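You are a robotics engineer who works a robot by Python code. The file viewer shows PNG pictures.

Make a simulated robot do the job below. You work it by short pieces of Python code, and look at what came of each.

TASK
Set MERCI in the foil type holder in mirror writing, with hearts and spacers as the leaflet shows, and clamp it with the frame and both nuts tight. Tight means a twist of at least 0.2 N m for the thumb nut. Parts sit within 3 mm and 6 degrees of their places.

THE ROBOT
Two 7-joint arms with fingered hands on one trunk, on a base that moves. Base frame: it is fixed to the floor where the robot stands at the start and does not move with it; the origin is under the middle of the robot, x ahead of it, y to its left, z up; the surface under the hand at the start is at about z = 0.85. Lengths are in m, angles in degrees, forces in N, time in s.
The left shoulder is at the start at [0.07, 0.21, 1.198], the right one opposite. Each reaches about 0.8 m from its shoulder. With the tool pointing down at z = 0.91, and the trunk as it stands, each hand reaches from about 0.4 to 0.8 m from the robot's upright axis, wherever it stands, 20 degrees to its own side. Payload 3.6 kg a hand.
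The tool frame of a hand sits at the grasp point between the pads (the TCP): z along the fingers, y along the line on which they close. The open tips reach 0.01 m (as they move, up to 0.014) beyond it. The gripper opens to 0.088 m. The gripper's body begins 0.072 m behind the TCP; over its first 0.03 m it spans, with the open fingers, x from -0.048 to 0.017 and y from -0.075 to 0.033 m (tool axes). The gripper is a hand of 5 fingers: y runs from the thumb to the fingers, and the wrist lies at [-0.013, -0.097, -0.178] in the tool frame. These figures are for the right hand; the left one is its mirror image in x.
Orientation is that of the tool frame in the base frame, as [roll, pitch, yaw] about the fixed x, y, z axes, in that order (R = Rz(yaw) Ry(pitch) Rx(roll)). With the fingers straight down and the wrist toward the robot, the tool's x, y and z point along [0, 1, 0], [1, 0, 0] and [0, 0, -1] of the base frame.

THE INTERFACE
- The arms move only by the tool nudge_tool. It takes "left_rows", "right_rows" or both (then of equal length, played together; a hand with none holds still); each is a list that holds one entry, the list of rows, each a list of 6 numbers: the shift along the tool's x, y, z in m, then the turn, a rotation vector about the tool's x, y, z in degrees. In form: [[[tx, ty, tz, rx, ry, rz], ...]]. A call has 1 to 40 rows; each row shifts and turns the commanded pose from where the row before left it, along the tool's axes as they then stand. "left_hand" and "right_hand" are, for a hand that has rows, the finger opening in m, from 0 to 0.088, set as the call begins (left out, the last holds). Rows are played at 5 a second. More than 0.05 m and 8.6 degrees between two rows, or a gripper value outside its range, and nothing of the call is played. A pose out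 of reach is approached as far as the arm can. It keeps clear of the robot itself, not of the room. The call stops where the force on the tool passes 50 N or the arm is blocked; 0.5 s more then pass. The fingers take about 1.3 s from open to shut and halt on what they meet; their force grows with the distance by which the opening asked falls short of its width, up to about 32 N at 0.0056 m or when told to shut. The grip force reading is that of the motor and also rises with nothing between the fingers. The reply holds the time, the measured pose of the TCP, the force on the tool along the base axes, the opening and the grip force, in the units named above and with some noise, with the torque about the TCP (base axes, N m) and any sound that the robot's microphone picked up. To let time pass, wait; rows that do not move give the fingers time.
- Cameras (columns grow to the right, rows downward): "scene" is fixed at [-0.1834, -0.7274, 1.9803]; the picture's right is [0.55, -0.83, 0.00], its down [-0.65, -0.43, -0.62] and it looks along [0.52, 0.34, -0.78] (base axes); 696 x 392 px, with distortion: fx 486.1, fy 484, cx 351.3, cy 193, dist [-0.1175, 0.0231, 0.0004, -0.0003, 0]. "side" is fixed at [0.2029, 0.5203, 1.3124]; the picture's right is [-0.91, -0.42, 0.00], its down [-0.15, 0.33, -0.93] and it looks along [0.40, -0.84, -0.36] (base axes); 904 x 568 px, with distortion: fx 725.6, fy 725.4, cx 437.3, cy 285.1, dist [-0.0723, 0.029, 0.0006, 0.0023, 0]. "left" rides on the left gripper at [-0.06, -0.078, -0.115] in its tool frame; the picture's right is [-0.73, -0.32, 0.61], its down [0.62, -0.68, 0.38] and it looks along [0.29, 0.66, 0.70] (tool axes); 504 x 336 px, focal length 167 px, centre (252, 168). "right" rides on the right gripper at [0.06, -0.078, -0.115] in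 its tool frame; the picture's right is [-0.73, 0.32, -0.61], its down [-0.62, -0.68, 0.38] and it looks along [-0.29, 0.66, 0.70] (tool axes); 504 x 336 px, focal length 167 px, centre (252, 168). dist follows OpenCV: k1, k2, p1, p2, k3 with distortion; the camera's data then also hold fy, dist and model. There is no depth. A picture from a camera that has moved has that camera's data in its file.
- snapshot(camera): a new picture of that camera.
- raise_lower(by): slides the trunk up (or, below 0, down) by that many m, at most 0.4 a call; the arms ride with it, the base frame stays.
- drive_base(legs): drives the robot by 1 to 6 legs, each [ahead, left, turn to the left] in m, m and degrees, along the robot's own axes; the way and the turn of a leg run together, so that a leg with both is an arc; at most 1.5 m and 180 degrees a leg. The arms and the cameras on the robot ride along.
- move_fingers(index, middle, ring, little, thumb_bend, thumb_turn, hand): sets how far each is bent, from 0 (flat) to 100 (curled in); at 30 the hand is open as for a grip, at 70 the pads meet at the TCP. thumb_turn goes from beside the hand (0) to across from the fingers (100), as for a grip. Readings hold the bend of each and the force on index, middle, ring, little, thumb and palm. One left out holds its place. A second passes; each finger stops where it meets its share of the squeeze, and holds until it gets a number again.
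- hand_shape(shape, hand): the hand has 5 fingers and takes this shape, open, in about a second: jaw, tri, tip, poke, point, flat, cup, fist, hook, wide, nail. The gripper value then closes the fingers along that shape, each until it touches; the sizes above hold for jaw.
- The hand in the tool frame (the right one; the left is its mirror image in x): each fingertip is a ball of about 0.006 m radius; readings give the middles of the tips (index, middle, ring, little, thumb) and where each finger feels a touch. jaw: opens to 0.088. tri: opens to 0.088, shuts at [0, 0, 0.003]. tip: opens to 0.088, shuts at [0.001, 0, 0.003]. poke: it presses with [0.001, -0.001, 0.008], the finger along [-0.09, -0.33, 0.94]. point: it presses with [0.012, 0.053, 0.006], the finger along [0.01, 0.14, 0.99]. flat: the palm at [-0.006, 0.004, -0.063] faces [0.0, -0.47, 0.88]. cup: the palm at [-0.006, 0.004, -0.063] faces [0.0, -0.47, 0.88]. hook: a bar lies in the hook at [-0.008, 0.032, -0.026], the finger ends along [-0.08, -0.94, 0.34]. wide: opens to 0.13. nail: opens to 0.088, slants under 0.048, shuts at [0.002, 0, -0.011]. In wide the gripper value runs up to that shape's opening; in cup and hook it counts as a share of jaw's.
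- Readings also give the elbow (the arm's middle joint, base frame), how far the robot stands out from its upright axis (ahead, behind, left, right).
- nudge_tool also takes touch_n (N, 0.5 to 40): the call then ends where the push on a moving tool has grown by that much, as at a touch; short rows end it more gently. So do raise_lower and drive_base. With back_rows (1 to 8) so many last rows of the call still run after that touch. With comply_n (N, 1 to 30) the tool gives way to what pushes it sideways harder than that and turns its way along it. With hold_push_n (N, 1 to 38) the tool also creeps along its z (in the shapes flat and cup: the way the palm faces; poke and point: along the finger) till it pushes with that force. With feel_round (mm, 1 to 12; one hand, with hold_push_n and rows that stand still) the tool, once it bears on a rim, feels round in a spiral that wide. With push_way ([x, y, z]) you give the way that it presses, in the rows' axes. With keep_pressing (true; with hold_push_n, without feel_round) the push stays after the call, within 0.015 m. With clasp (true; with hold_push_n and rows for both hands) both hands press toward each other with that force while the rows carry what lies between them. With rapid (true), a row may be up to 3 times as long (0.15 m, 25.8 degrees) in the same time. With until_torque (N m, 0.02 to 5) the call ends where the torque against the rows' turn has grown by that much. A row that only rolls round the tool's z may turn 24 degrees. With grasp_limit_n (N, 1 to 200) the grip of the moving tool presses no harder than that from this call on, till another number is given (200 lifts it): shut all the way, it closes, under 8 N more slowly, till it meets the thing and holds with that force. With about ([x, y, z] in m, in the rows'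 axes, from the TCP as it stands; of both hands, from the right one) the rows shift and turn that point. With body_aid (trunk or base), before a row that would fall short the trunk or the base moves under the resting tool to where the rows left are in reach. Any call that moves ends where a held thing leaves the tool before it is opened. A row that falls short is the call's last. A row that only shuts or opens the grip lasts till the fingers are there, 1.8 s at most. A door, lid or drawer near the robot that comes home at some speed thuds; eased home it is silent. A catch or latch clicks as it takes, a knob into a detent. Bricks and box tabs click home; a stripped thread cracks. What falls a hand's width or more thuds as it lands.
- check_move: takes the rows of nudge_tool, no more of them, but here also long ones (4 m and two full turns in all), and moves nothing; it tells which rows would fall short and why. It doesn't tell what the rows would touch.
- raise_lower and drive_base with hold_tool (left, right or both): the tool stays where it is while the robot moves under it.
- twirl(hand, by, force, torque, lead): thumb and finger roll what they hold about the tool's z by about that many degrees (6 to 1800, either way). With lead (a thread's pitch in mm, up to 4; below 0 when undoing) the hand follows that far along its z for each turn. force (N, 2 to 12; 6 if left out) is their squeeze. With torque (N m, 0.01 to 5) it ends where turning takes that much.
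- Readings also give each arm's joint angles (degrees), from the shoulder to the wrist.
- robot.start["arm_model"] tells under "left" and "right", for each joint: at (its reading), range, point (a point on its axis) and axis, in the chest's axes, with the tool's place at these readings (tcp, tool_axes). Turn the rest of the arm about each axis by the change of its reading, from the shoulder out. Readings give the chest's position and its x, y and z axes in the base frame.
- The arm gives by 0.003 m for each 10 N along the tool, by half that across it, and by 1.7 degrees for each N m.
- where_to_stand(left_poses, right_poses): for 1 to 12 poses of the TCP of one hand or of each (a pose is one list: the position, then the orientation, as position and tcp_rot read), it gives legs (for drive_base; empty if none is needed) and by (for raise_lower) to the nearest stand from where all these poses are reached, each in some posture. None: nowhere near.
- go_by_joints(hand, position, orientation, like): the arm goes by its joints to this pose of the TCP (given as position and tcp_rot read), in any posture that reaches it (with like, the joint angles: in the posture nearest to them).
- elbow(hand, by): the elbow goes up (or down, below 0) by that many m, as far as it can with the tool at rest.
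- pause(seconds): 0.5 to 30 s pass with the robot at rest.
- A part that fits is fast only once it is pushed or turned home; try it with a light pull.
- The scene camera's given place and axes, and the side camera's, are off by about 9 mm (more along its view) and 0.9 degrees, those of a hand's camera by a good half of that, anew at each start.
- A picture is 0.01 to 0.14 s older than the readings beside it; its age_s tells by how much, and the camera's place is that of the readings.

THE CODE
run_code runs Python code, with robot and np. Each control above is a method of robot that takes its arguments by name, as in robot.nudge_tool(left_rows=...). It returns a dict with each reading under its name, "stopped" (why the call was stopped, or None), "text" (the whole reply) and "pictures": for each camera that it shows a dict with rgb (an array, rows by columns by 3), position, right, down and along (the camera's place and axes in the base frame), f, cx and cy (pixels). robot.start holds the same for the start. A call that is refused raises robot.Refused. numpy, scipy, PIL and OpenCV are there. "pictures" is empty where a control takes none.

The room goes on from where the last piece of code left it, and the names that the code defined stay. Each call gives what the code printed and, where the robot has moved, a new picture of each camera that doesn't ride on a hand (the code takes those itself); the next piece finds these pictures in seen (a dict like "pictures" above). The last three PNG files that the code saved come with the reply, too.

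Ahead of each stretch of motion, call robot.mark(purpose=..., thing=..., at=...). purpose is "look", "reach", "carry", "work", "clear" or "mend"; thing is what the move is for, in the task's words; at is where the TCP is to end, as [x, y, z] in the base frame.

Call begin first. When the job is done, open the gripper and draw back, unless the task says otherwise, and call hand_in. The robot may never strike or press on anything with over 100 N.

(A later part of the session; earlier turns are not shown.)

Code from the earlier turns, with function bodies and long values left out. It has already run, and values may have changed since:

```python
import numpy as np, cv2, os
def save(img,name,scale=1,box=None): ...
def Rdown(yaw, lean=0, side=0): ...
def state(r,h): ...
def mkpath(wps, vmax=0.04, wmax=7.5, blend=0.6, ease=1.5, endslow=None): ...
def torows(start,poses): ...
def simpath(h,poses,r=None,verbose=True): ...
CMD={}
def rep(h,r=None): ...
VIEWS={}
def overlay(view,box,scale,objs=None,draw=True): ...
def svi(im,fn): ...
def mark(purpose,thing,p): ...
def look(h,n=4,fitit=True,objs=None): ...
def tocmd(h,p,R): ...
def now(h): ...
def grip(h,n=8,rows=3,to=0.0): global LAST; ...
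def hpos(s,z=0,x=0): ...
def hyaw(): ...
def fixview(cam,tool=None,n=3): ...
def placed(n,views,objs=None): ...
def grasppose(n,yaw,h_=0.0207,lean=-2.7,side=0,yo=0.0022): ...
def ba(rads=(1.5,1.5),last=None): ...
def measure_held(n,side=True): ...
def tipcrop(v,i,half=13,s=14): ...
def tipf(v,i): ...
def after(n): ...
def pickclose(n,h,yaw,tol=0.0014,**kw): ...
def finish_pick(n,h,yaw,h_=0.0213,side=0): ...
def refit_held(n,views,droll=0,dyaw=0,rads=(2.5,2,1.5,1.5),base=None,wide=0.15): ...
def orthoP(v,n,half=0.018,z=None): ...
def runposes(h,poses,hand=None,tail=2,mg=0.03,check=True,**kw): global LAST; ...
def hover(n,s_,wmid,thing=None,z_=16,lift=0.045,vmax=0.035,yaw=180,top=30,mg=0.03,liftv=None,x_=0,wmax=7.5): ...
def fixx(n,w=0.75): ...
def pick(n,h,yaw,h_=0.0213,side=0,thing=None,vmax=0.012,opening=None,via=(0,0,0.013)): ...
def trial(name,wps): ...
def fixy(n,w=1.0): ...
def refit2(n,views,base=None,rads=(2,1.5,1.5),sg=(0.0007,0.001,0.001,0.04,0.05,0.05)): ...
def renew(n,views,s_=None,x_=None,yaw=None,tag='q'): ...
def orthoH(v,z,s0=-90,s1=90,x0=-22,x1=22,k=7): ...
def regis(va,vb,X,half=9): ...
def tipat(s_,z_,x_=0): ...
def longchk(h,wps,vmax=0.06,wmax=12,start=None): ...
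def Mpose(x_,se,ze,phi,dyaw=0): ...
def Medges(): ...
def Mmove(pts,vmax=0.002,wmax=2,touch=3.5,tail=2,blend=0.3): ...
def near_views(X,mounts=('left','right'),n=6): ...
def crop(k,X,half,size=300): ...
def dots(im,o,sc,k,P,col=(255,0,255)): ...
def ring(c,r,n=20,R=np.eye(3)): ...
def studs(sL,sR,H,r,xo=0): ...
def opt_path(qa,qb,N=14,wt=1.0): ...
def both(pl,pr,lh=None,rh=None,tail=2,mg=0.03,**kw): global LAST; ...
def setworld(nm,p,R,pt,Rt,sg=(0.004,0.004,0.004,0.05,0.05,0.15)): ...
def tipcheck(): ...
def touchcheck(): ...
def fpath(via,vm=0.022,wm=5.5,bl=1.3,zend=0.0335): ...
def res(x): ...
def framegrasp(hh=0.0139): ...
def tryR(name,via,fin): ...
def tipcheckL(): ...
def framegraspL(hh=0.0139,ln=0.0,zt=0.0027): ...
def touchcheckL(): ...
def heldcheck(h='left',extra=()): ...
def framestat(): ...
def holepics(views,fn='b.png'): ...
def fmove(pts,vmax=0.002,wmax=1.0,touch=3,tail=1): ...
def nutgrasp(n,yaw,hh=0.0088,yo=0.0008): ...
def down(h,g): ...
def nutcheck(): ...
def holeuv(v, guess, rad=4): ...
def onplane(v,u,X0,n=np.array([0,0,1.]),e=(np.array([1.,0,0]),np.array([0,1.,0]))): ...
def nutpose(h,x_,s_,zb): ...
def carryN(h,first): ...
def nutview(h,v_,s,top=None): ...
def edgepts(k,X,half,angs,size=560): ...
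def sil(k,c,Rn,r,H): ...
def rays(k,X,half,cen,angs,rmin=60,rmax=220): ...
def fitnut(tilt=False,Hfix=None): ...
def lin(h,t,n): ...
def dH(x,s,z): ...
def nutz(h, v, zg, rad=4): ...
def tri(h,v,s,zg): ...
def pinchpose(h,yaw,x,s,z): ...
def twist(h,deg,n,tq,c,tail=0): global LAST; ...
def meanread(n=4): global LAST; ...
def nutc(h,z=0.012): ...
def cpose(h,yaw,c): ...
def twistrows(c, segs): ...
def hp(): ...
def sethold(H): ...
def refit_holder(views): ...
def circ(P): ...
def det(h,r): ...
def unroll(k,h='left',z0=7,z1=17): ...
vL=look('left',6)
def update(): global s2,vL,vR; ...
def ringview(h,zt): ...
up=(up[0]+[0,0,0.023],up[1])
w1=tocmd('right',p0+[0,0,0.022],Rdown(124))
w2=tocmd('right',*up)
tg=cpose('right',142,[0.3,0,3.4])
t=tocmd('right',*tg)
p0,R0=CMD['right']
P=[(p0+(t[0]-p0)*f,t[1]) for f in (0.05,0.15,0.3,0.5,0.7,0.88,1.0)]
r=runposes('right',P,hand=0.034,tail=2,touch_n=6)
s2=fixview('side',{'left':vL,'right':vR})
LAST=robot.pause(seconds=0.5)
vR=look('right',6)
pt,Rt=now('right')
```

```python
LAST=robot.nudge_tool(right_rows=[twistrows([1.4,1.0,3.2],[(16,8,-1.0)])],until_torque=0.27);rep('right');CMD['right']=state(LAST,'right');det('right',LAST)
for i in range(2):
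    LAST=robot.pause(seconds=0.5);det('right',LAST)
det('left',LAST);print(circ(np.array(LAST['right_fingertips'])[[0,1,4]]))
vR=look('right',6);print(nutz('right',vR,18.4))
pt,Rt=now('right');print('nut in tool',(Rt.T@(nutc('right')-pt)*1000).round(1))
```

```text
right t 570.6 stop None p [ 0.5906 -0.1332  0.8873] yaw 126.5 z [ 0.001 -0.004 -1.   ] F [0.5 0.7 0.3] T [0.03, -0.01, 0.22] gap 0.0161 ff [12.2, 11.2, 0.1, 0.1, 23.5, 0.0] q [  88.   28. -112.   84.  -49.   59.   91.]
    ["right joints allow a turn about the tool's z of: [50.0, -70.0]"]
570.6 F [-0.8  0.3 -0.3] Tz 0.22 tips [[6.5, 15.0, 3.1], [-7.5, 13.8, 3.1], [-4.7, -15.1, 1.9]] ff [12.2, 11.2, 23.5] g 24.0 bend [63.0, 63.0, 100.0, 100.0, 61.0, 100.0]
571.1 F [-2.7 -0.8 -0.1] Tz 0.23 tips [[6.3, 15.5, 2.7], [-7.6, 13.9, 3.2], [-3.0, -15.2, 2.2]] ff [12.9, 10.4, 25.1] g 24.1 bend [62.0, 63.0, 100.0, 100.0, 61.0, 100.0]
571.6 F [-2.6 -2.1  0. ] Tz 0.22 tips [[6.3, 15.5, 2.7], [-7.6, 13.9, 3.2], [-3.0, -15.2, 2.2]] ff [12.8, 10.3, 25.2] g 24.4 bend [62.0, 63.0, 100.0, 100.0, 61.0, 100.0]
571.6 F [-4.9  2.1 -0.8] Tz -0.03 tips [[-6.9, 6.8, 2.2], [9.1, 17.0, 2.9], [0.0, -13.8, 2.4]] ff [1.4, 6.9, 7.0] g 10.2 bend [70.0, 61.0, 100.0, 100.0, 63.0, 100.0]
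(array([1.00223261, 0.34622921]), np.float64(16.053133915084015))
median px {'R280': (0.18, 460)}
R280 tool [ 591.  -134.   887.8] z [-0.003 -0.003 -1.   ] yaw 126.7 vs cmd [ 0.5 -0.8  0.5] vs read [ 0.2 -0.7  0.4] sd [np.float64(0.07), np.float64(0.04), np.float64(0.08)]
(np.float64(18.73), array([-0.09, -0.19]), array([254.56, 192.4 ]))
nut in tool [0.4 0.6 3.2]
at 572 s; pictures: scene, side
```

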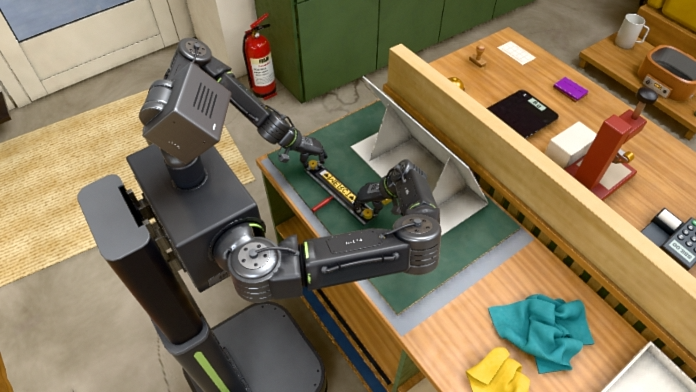

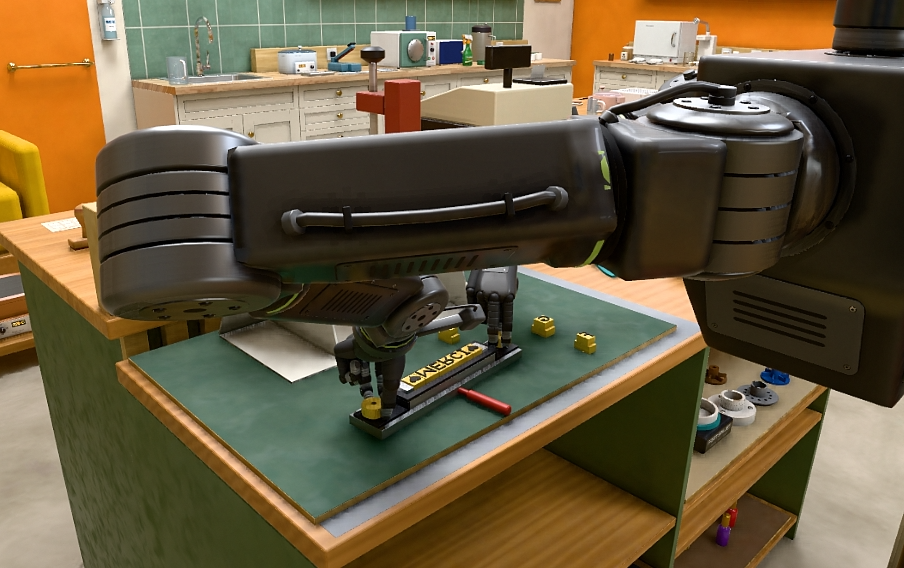

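```python
LAST=robot.nudge_tool(right_rows=[twistrows([0.4,0.5,3.2],[(9,6,-0.5)])],until_torque=0.09);rep('right');CMD['right']=state(LAST,'right');det('right',LAST)
for i in range(2):
    LAST=robot.pause(seconds=0.5);det('right',LAST)
det('left',LAST);print(circ(np.array(LAST['right_fingertips'])[[0,1,4]]))
CMD['left']=state(LAST,'left');update();print(nutz('right',vR,18.4))
```

```text
right t 573.8 stop stopped in row 6 (right hand): the torque grew by the amount asked; the commanded pose is now the measured one p [ 0.5908 -0.133   0.8873] yaw 119.7 z [ 0.001 -0.005 -1.   ] F [2.7 0.2 0.2] T [0.05, 0.02, 0.3] gap 0.0162 ff [15.9, 9.3, 0.0, 0.0, 26.6, 0.0] q [  89.   30. -113.   88.  -50.   54.   98.]
    ["right joints allow a turn about the tool's z of: [40.0, -70.0]", 'stopped in row 6 (right hand): the torque grew by the amount asked; the commanded pose is now the measured one']
573.8 F [-2.4 -1.2 -0.2] Tz 0.3 tips [[5.6, 15.6, 3.0], [-7.6, 13.9, 3.2], [-1.9, -14.6, 1.6]] ff [15.9, 9.3, 26.6] g 23.6 bend [62.0, 63.0, 100.0, 100.0, 60.0, 100.0]
574.3 F [-2.1 -0.6  0.4] Tz 0.32 tips [[5.6, 15.6, 3.0], [-7.6, 13.9, 3.2], [-1.9, -14.6, 1.6]] ff [15.9, 9.5, 26.7] g 24.0 bend [62.0, 63.0, 100.0, 100.0, 60.0, 100.0]
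574.8 F [-2.3 -1.3  0.2] Tz 0.31 tips [[5.6, 15.6, 3.0], [-7.6, 13.9, 3.2], [-1.9, -14.6, 1.6]] ff [15.9, 9.4, 26.8] g 23.7 bend [62.0, 63.0, 100.0, 100.0, 60.0, 100.0]
574.8 F [-2.1  1.2  0.1] Tz 0.01 tips [[-6.9, 6.8, 2.2], [9.1, 17.0, 2.9], [0.0, -13.8, 2.4]] ff [0.6, 6.8, 6.7] g 10.5 bend [70.0, 61.0, 100.0, 100.0, 63.0, 100.0]
(array([0.80169867, 0.76033973]), np.float64(15.596128123812408))
median px {'L281': (0.17, 523)}
L281 tool [562.5  99.4 887.3] z [ 0.004 -0.007 -1.   ] yaw -18.9 vs cmd [ 0.5 -1.7 -0.1] vs read [ 0.5 -1.7 -0.1] sd [np.float64(0.12), np.float64(0.14), np.float64(0.14)]
median px {'R282': (0.16, 456)}
R282 tool [ 591.  -133.8  887.7] z [-0.002 -0.004 -1.   ] yaw 119.8 vs cmd [ 0.2 -0.8  0.4] vs read [ 0.2 -0.8  0.4] sd [np.float64(0.07), np.float64(0.03), np.float64(0.08)]
holder [577.62885736 -12.93286741] 5.864778468311031
holder [577.62944068 -12.93233545] 5.8644122792776505
median px {'L284': (0.18, 525)}
L284 tool [562.4  99.4 887.3] z [ 0.005 -0.007 -1.   ] yaw -19.0 vs cmd [ 0.5 -1.7 -0.1] vs read [ 0.5 -1.7 -0.1] sd [np.float64(0.11), np.float64(0.14), np.float64(0.14)]
median px {'R285': (0.18, 455)}
R285 tool [ 591.  -133.8  887.7] z [-0.002 -0.004 -1.   ] yaw 119.8 vs cmd [ 0.2 -0.8  0.4] vs read [ 0.2 -0.8  0.4] sd [np.float64(0.07), np.float64(0.03), np.float64(0.08)]
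left stud in tool [ 9.  -0.2  2.7]
right stud in tool [0.8 0.5 3.1]
(np.float64(18.67), array([-0.  , -0.01]), array([254.16, 192.06]))
at 575 s; pictures: scene, side
```

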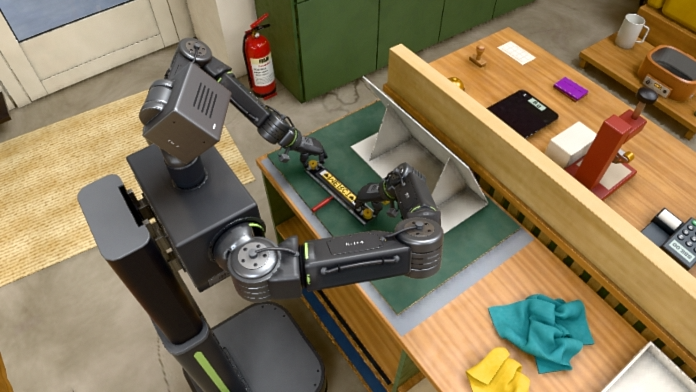

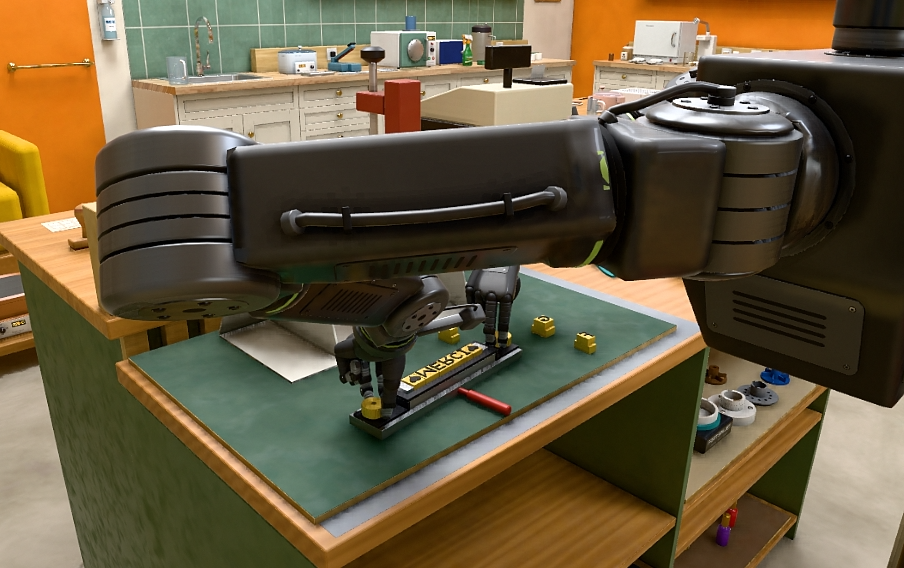

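```python
def upP(h,zs): return [(CMD[h][0]+[0,0,z/1000],CMD[h][1]) for z in zs]
mark('clear','thumb nuts',CMD['left'][0]+[0,0,0.035])
zs=[0,0,0,3,10,21,35]
r=both(upP('left',zs),upP('right',zs),lh=0.033,rh=0.031,tail=0)
det('left',LAST);det('right',LAST)
END={'left':(np.array([0.47,0.17,1.0]),Rdown(-19)),'right':(np.array([0.50,-0.20,1.0]),Rdown(112))}
PP={h:mkpath([CMD[h],(CMD[h][0]+[-0.01,0,0.03],CMD[h][1]),END[h]],0.03,7.5,0.6) for h in END}
for h in PP: simpath(h,PP[h]);print(len(PP[h]),robot.check_move(**{h+'_rows':[torows(CMD[h],PP[h])]})['text'][:200])
```

```text
min clear 0.13 at 0 of 7 max err 0.0003 q end [  97.   63. -122.  134.   37.  -52.   73.]
min clear 0.051 at 6 of 7 max err 0.0002 q end [  92.   31. -112.   90.  -48.   57.   99.]
left t 577.8 stop None p [0.5624 0.103  0.9206] yaw -19.1 z [ 0.004 -0.005 -1.   ] F [-0.7 -0.2  0.2] T [0.02, 0.0, 0.01] gap 0.0329 ff [0.0, 0.1, 0.1, 0.0, 0.0, 0.0] q [  96.   64. -121.  134.   36.  -51.   72.]
    ["left joints allow a turn about the tool's z of: [30.0, -110.0]", "right joints allow a turn about the tool's z of: [50.0, -60.0]"]
right t 577.8 stop None p [ 0.5906 -0.1317  0.9233] yaw 119.2 z [ 0.004 -0.008 -1.   ] F [ 0.2 -0.2  0.2] T [0.02, 0.0, 0.01] gap 0.0329 ff [0.0, 0.0, 0.0, 0.1, 0.0, 0.0] q [  93.   31. -112.   90.  -49.   56.  100.]
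    ["left joints allow a turn about the tool's z of: [30.0, -110.0]", "right joints allow a turn about the tool's z of: [50.0, -60.0]"]
577.8 F [-0.4 -0.6 -0.2] Tz 0.01 tips [[-6.9, 21.7, 3.0], [7.7, 23.5, 3.3], [0.3, -23.1, 2.3]] ff [0.0, 0.1, 0.0] g 0.1 bend [55.0, 55.0, 95.0, 97.0, 54.0, 100.0]
577.8 F [-0.1 -0.3 -0.2] Tz 0.01 tips [[7.2, 21.1, 3.2], [-7.9, 22.1, 3.0], [0.4, -22.2, 1.6]] ff [0.0, 0.0, 0.0] g 0.1 bend [56.0, 55.0, 95.0, 96.0, 54.0, 100.0]
min clear 0.148 at 0 of 7 max err 0.0302 q end [ 128.   95. -133.  144.   70.  -59.   35.]
7 left hand would fall short: row 4, 5, 6, 7 (row 4: joint 4 at its end (1 is at the shoulder); short by 0.013 m and 0.0 degrees; the last pose is in reach with the trunk moved by 0.15 m; with body_aid 
min clear 0.053 at 0 of 7 max err 0.0002 q end [ 108.   55. -116.  120.  -53.   54.  115.]
7 every row is in reach
right fingertips at the last pose, as now bent (base frame): [[0.387, -0.344, 0.997], [0.402, -0.343, 0.997], [0.415, -0.37, 1.047], [0.425, -0.371, 1.052], [0.394, -0.388, 0.998
at 578 s; pictures: scene, side
```

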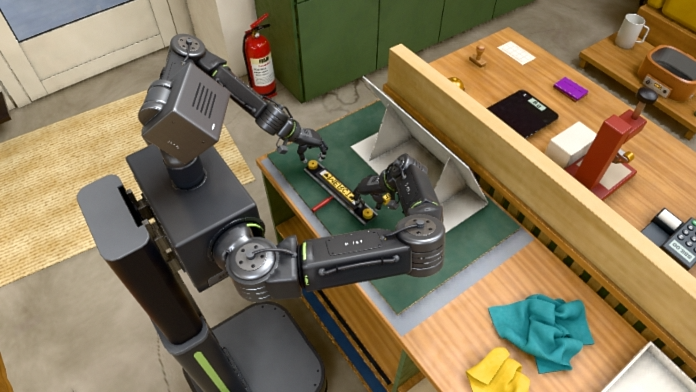

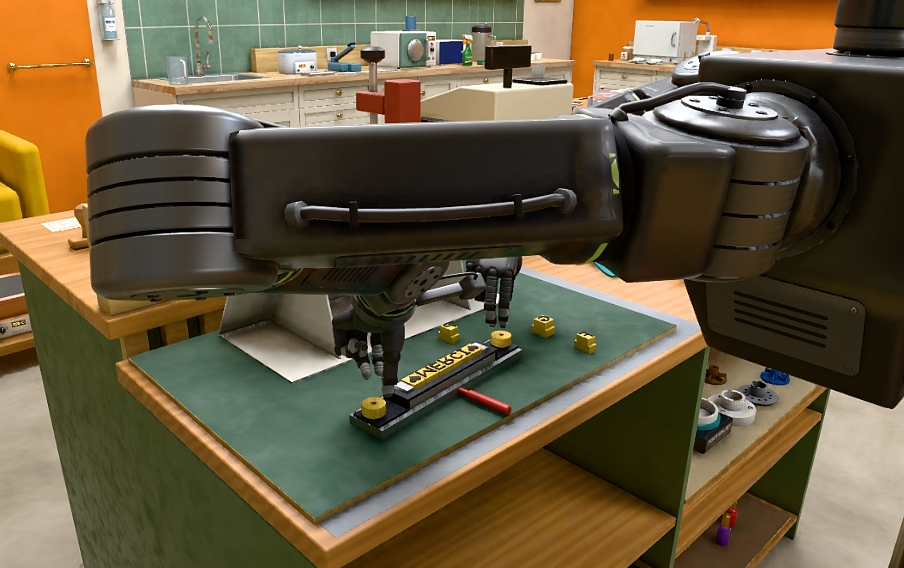

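```python
update()
print('nut tops',tri('left',vL,s2,18.3),tri('right',vR,s2,18.4))
s3=fixview('side',{'left':vL,'right':vR},10)
save(VIEWS[s3]['cam']['rgb'],'a.png',5,(330,300,610,450))
o1=orthoH(vL,20.5,-140,140,-26,26,5);o2=orthoH(s3,20.5,-140,140,-26,26,5)
svi(np.vstack([o1,o2]),'b.png')
svi(overlay(vL,(200,0,504,300),3.4),'c.png')
for e in ((0.57,0.19,1.0),(0.56,0.21,1.0),(0.58,0.18,1.01)):
    P=mkpath([CMD['left'],(np.array(e),Rdown(-19))],0.03,7.5,0.6);simpath('left',P);print(robot.check_move(left_rows=[torows(CMD['left'],P)])['text'][:90])
```

```text
median px {'L286': (0.15, 542)}
L286 tool [562.3 101.  920.6] z [ 0.005 -0.008 -1.   ] yaw -19.0 vs cmd [ 0.3 -0.2 -1.8] vs read [-0.2 -2.   0. ] sd [np.float64(0.11), np.float64(0.16), np.float64(0.13)]
median px {'R287': (0.16, 402)}
R287 tool [ 591.  -133.5  921.8] z [ 0.002 -0.005 -1.   ] yaw 119.3 vs cmd [ 0.2 -0.5 -0.5] vs read [ 0.4 -1.8 -1.5] sd [np.float64(0.1), np.float64(0.05), np.float64(0.1)]
holder [577.70923908 -12.82868789] 5.883025266423177
holder [577.71001849 -12.82969127] 5.883005925168644
median px {'L289': (0.15, 543)}
L289 tool [562.4 101.  920.6] z [ 0.005 -0.008 -1.   ] yaw -19.0 vs cmd [ 0.4 -0.1 -1.8] vs read [-0.1 -2.  -0. ] sd [np.float64(0.11), np.float64(0.16), np.float64(0.13)]
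median px {'R290': (0.14, 400)}
R290 tool [ 591.1 -133.5  921.8] z [ 0.001 -0.005 -1.   ] yaw 119.3 vs cmd [ 0.2 -0.5 -0.5] vs read [ 0.4 -1.8 -1.5] sd [np.float64(0.09), np.float64(0.05), np.float64(0.1)]
left stud in tool [ 7.7  0.2 36. ]
right stud in tool [ 0.8  0.5 37.2]
nut tops (array([ 1.13,  1.25, 18.03]), array([-0.05, -0.01,  0.04,  0.04])) (array([ 0.3 ,  0.42, 18.22]), array([0.06, 0.03, 0.08, 0.04]))
min clear 0.145 at 0 of 6 max err 0.0004 q end [ 113.   82. -120.  132.   65.  -52.   40.]
every row is in reach
left fingertips at the last pose, as now bent (base frame): [[0.614,
min clear 0.146 at 0 of 6 max err 0.0004 q end [ 114.   87. -120.  132.   67.  -52.   34.]
every row is in reach
left fingertips at the last pose, as now bent (base frame): [[0.612,
min clear 0.139 at 5 of 6 max err 0.0004 q end [ 114.   79. -120.  130.   66.  -52.   41.]
every row is in reach
left fingertips at the last pose, as now bent (base frame): [[0.619,
at 578 s; pictures: scene, side, a.png, b.png, c.png
```

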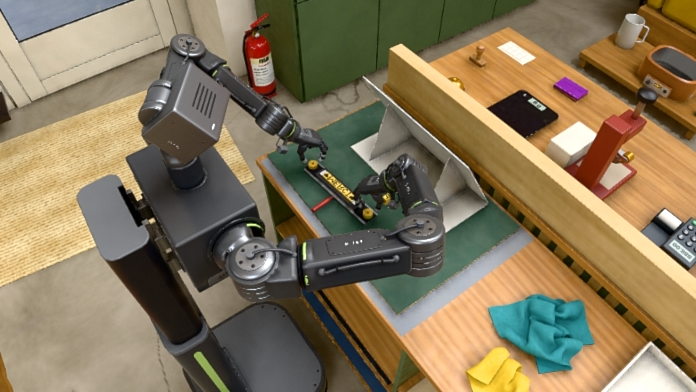

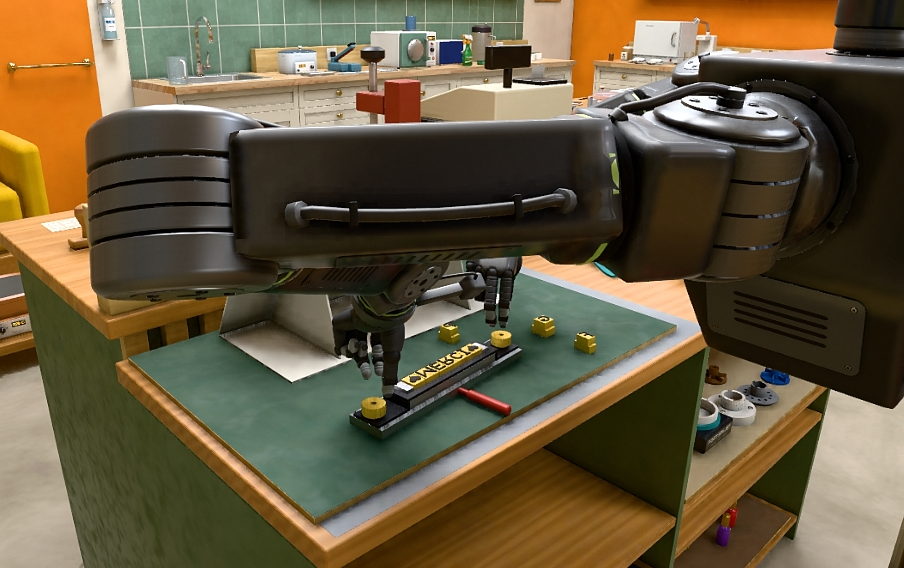

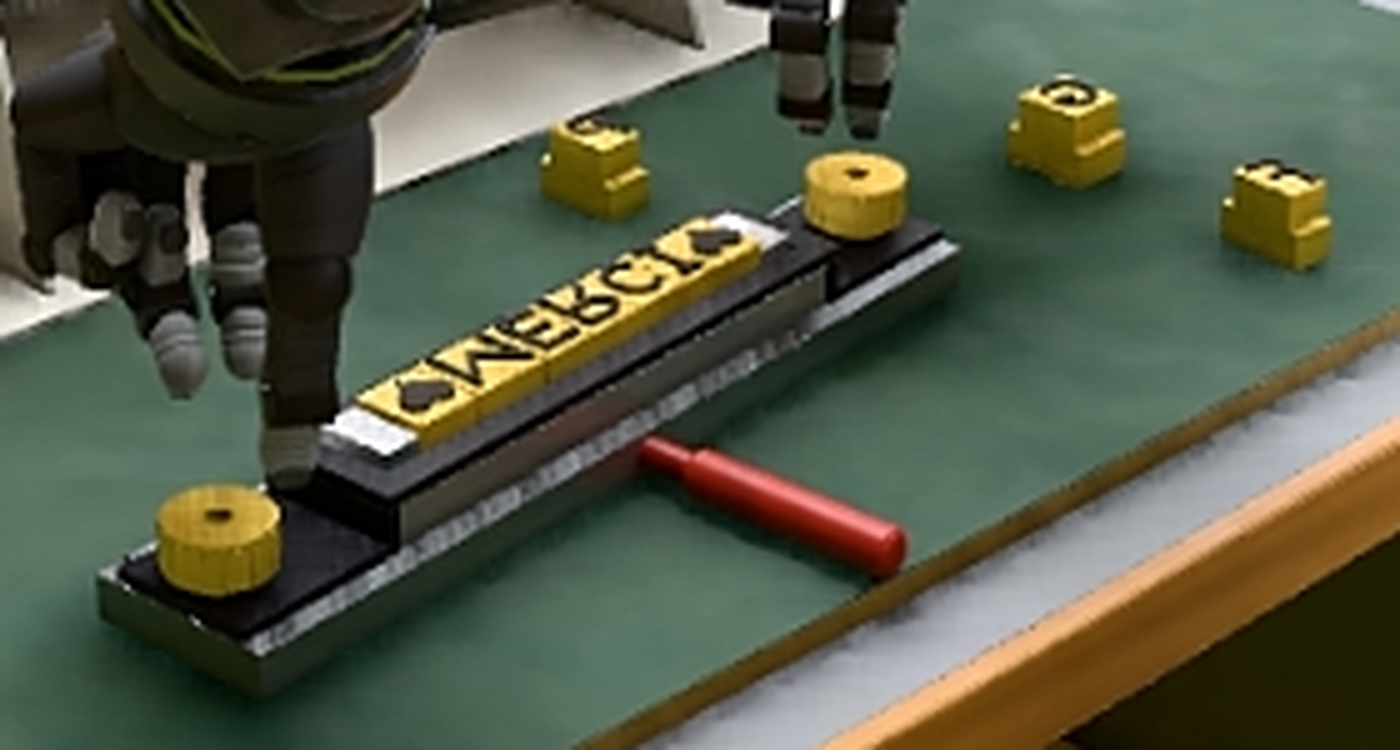

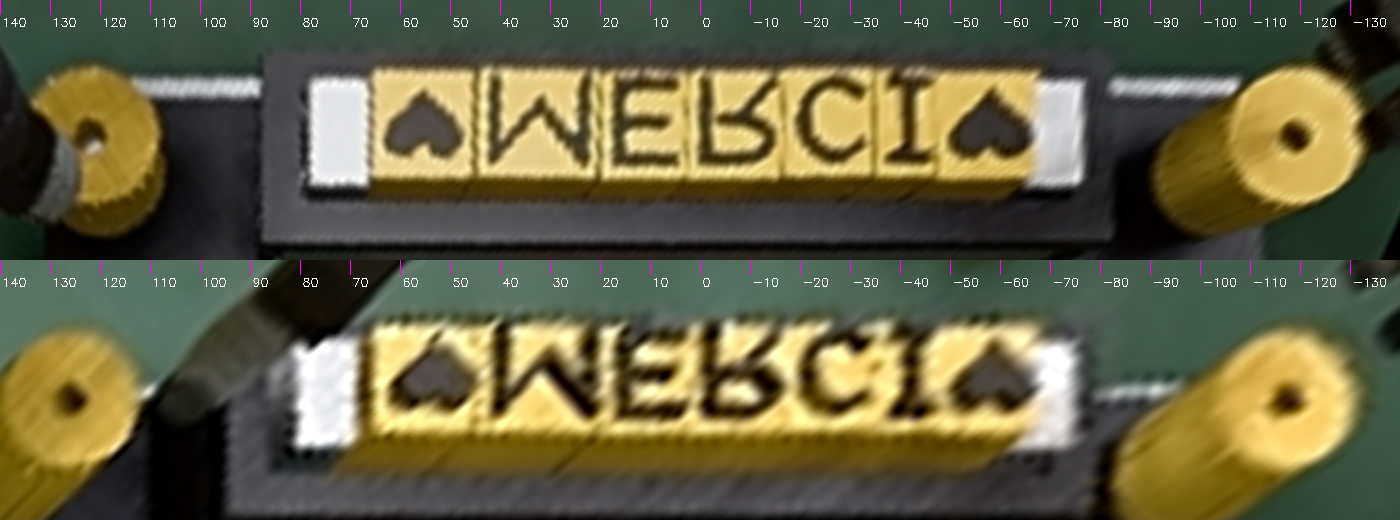

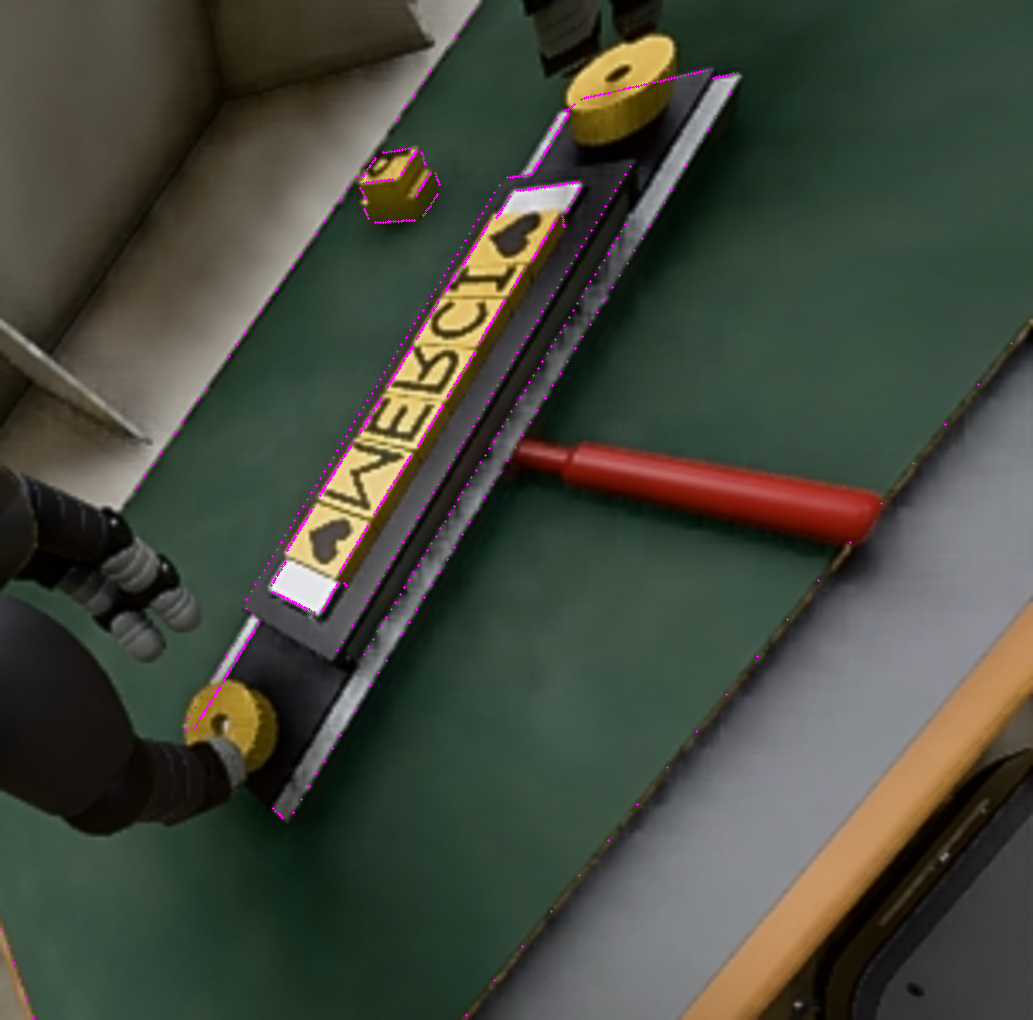

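```python
END={'left':(np.array([0.57,0.19,1.0]),Rdown(-19)),'right':(np.array([0.53,-0.20,1.0]),Rdown(115))}
PP={h:mkpath([CMD[h],(CMD[h][0]+[-0.004,0,0.02],CMD[h][1]),END[h]],0.03,7.5,0.6) for h in END}
mark('clear','type holder',END['left'][0])
r=both(PP['left'],PP['right'],lh=0.08,rh=0.08,tail=1)
s4=fixview('side',None,8)
save(VIEWS[s4]['cam']['rgb'],'a.png',4,(300,280,640,470))
for X in (hpos(0.121,0.015),hpos(0,0.02),hpos(-0.121,0.015)): print(regis(s3,s4,X,8))
```

```text
min clear 0.146 at 0 of 7 max err 0.0004 q end [ 113.   82. -120.  132.   65.  -52.   40.]
min clear 0.053 at 0 of 7 max err 0.0002 q end [ 105.   51. -114.  112.  -49.   58.  109.]
left t 580.4 stop None p [0.5697 0.1884 1.0012] yaw -19.1 z [ 0.004 -0.005 -1.   ] F [-0.3 -0.  -1.1] T [0.01, 0.0, -0.02] gap 0.081 ff [0.0, 0.0, 0.1, 0.0, 0.0, 0.1] q [ 110.   83. -117.  132.   65.  -52.   38.]
    ["left joints allow a turn about the tool's z of: [120.0, -90.0]", "right joints allow a turn about the tool's z of: [40.0, -290.0]"]
right t 580.4 stop None p [ 0.5324 -0.2012  0.9992] yaw 114.7 z [ 0.007  0.001 -1.   ] F [ 0.3 -0.7 -0.5] T [0.0, 0.04, -0.01] gap 0.0809 ff [0.0, 0.0, 0.1, 0.0, 0.1, 0.0] q [ 105.   51. -113.  113.  -50.   58.  110.]
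    ["left joints allow a turn about the tool's z of: [120.0, -90.0]", "right joints allow a turn about the tool's z of: [40.0, -290.0]"]
[0.29 0.08]
[-0.03  0.06]
[-0.  0.]
at 580 s; pictures: scene, side, a.png
```

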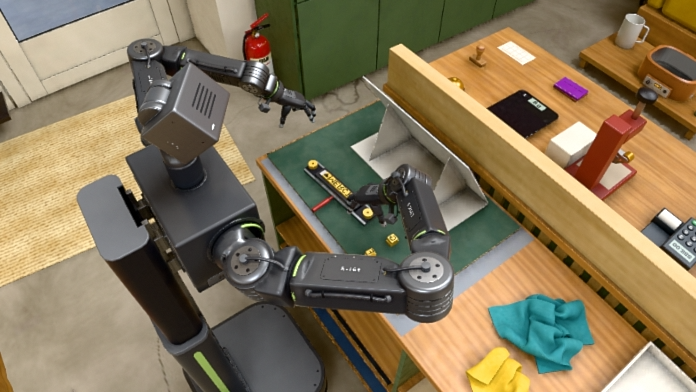

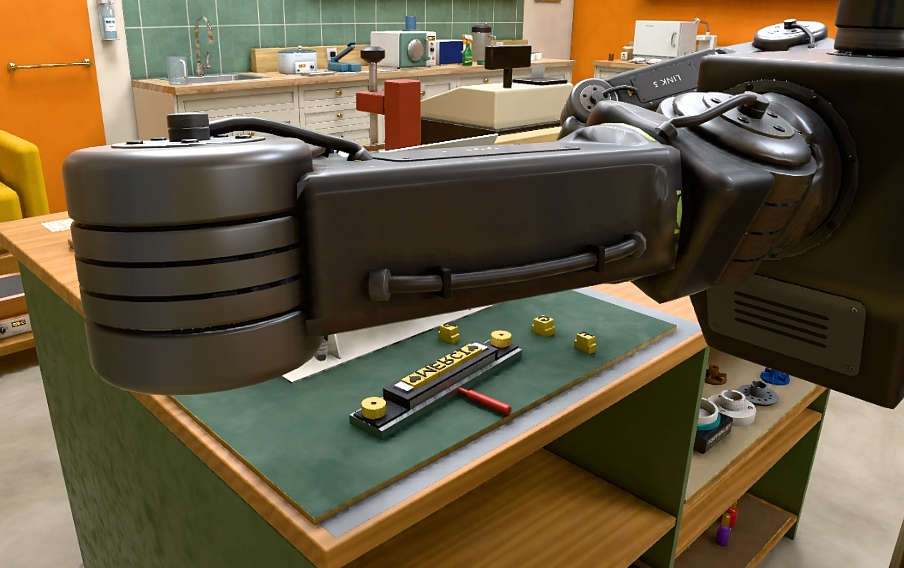

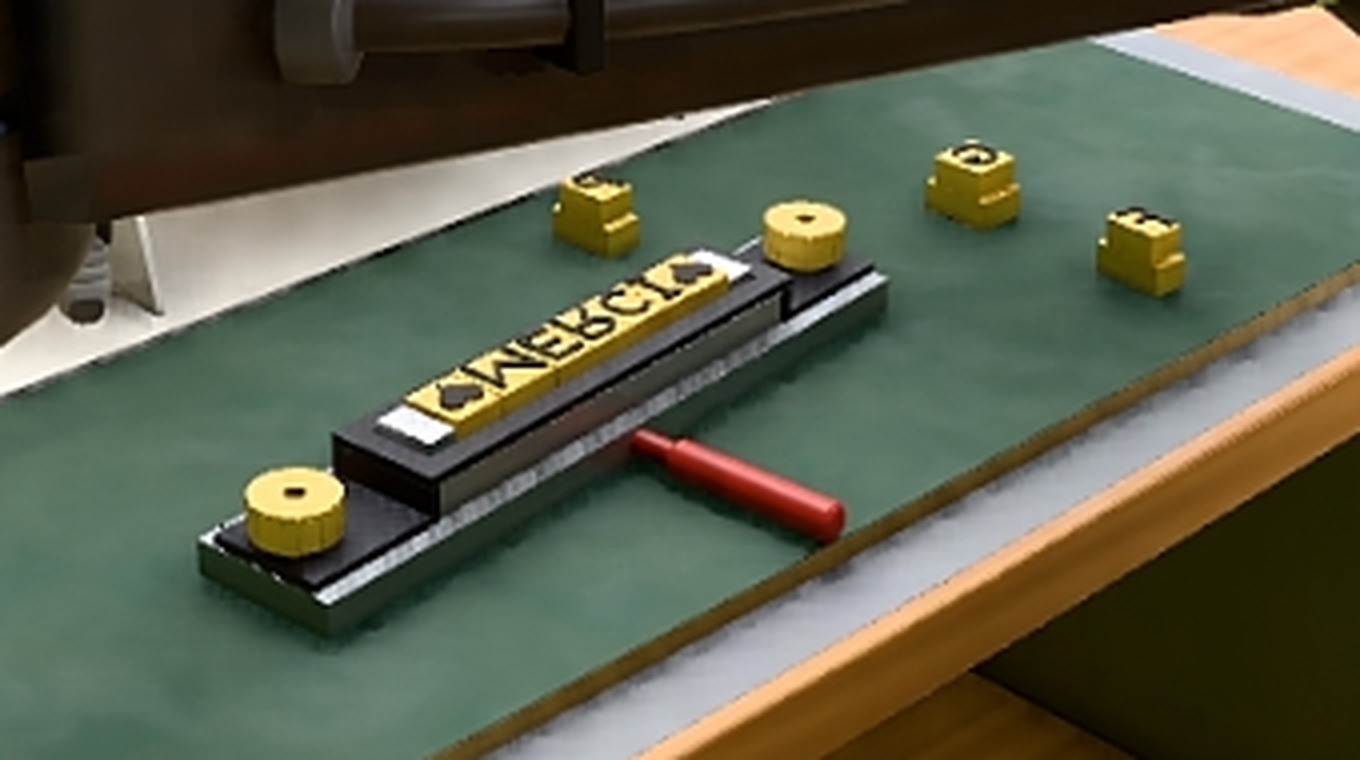

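Request:
hand_in()

```text
Handed in.
```

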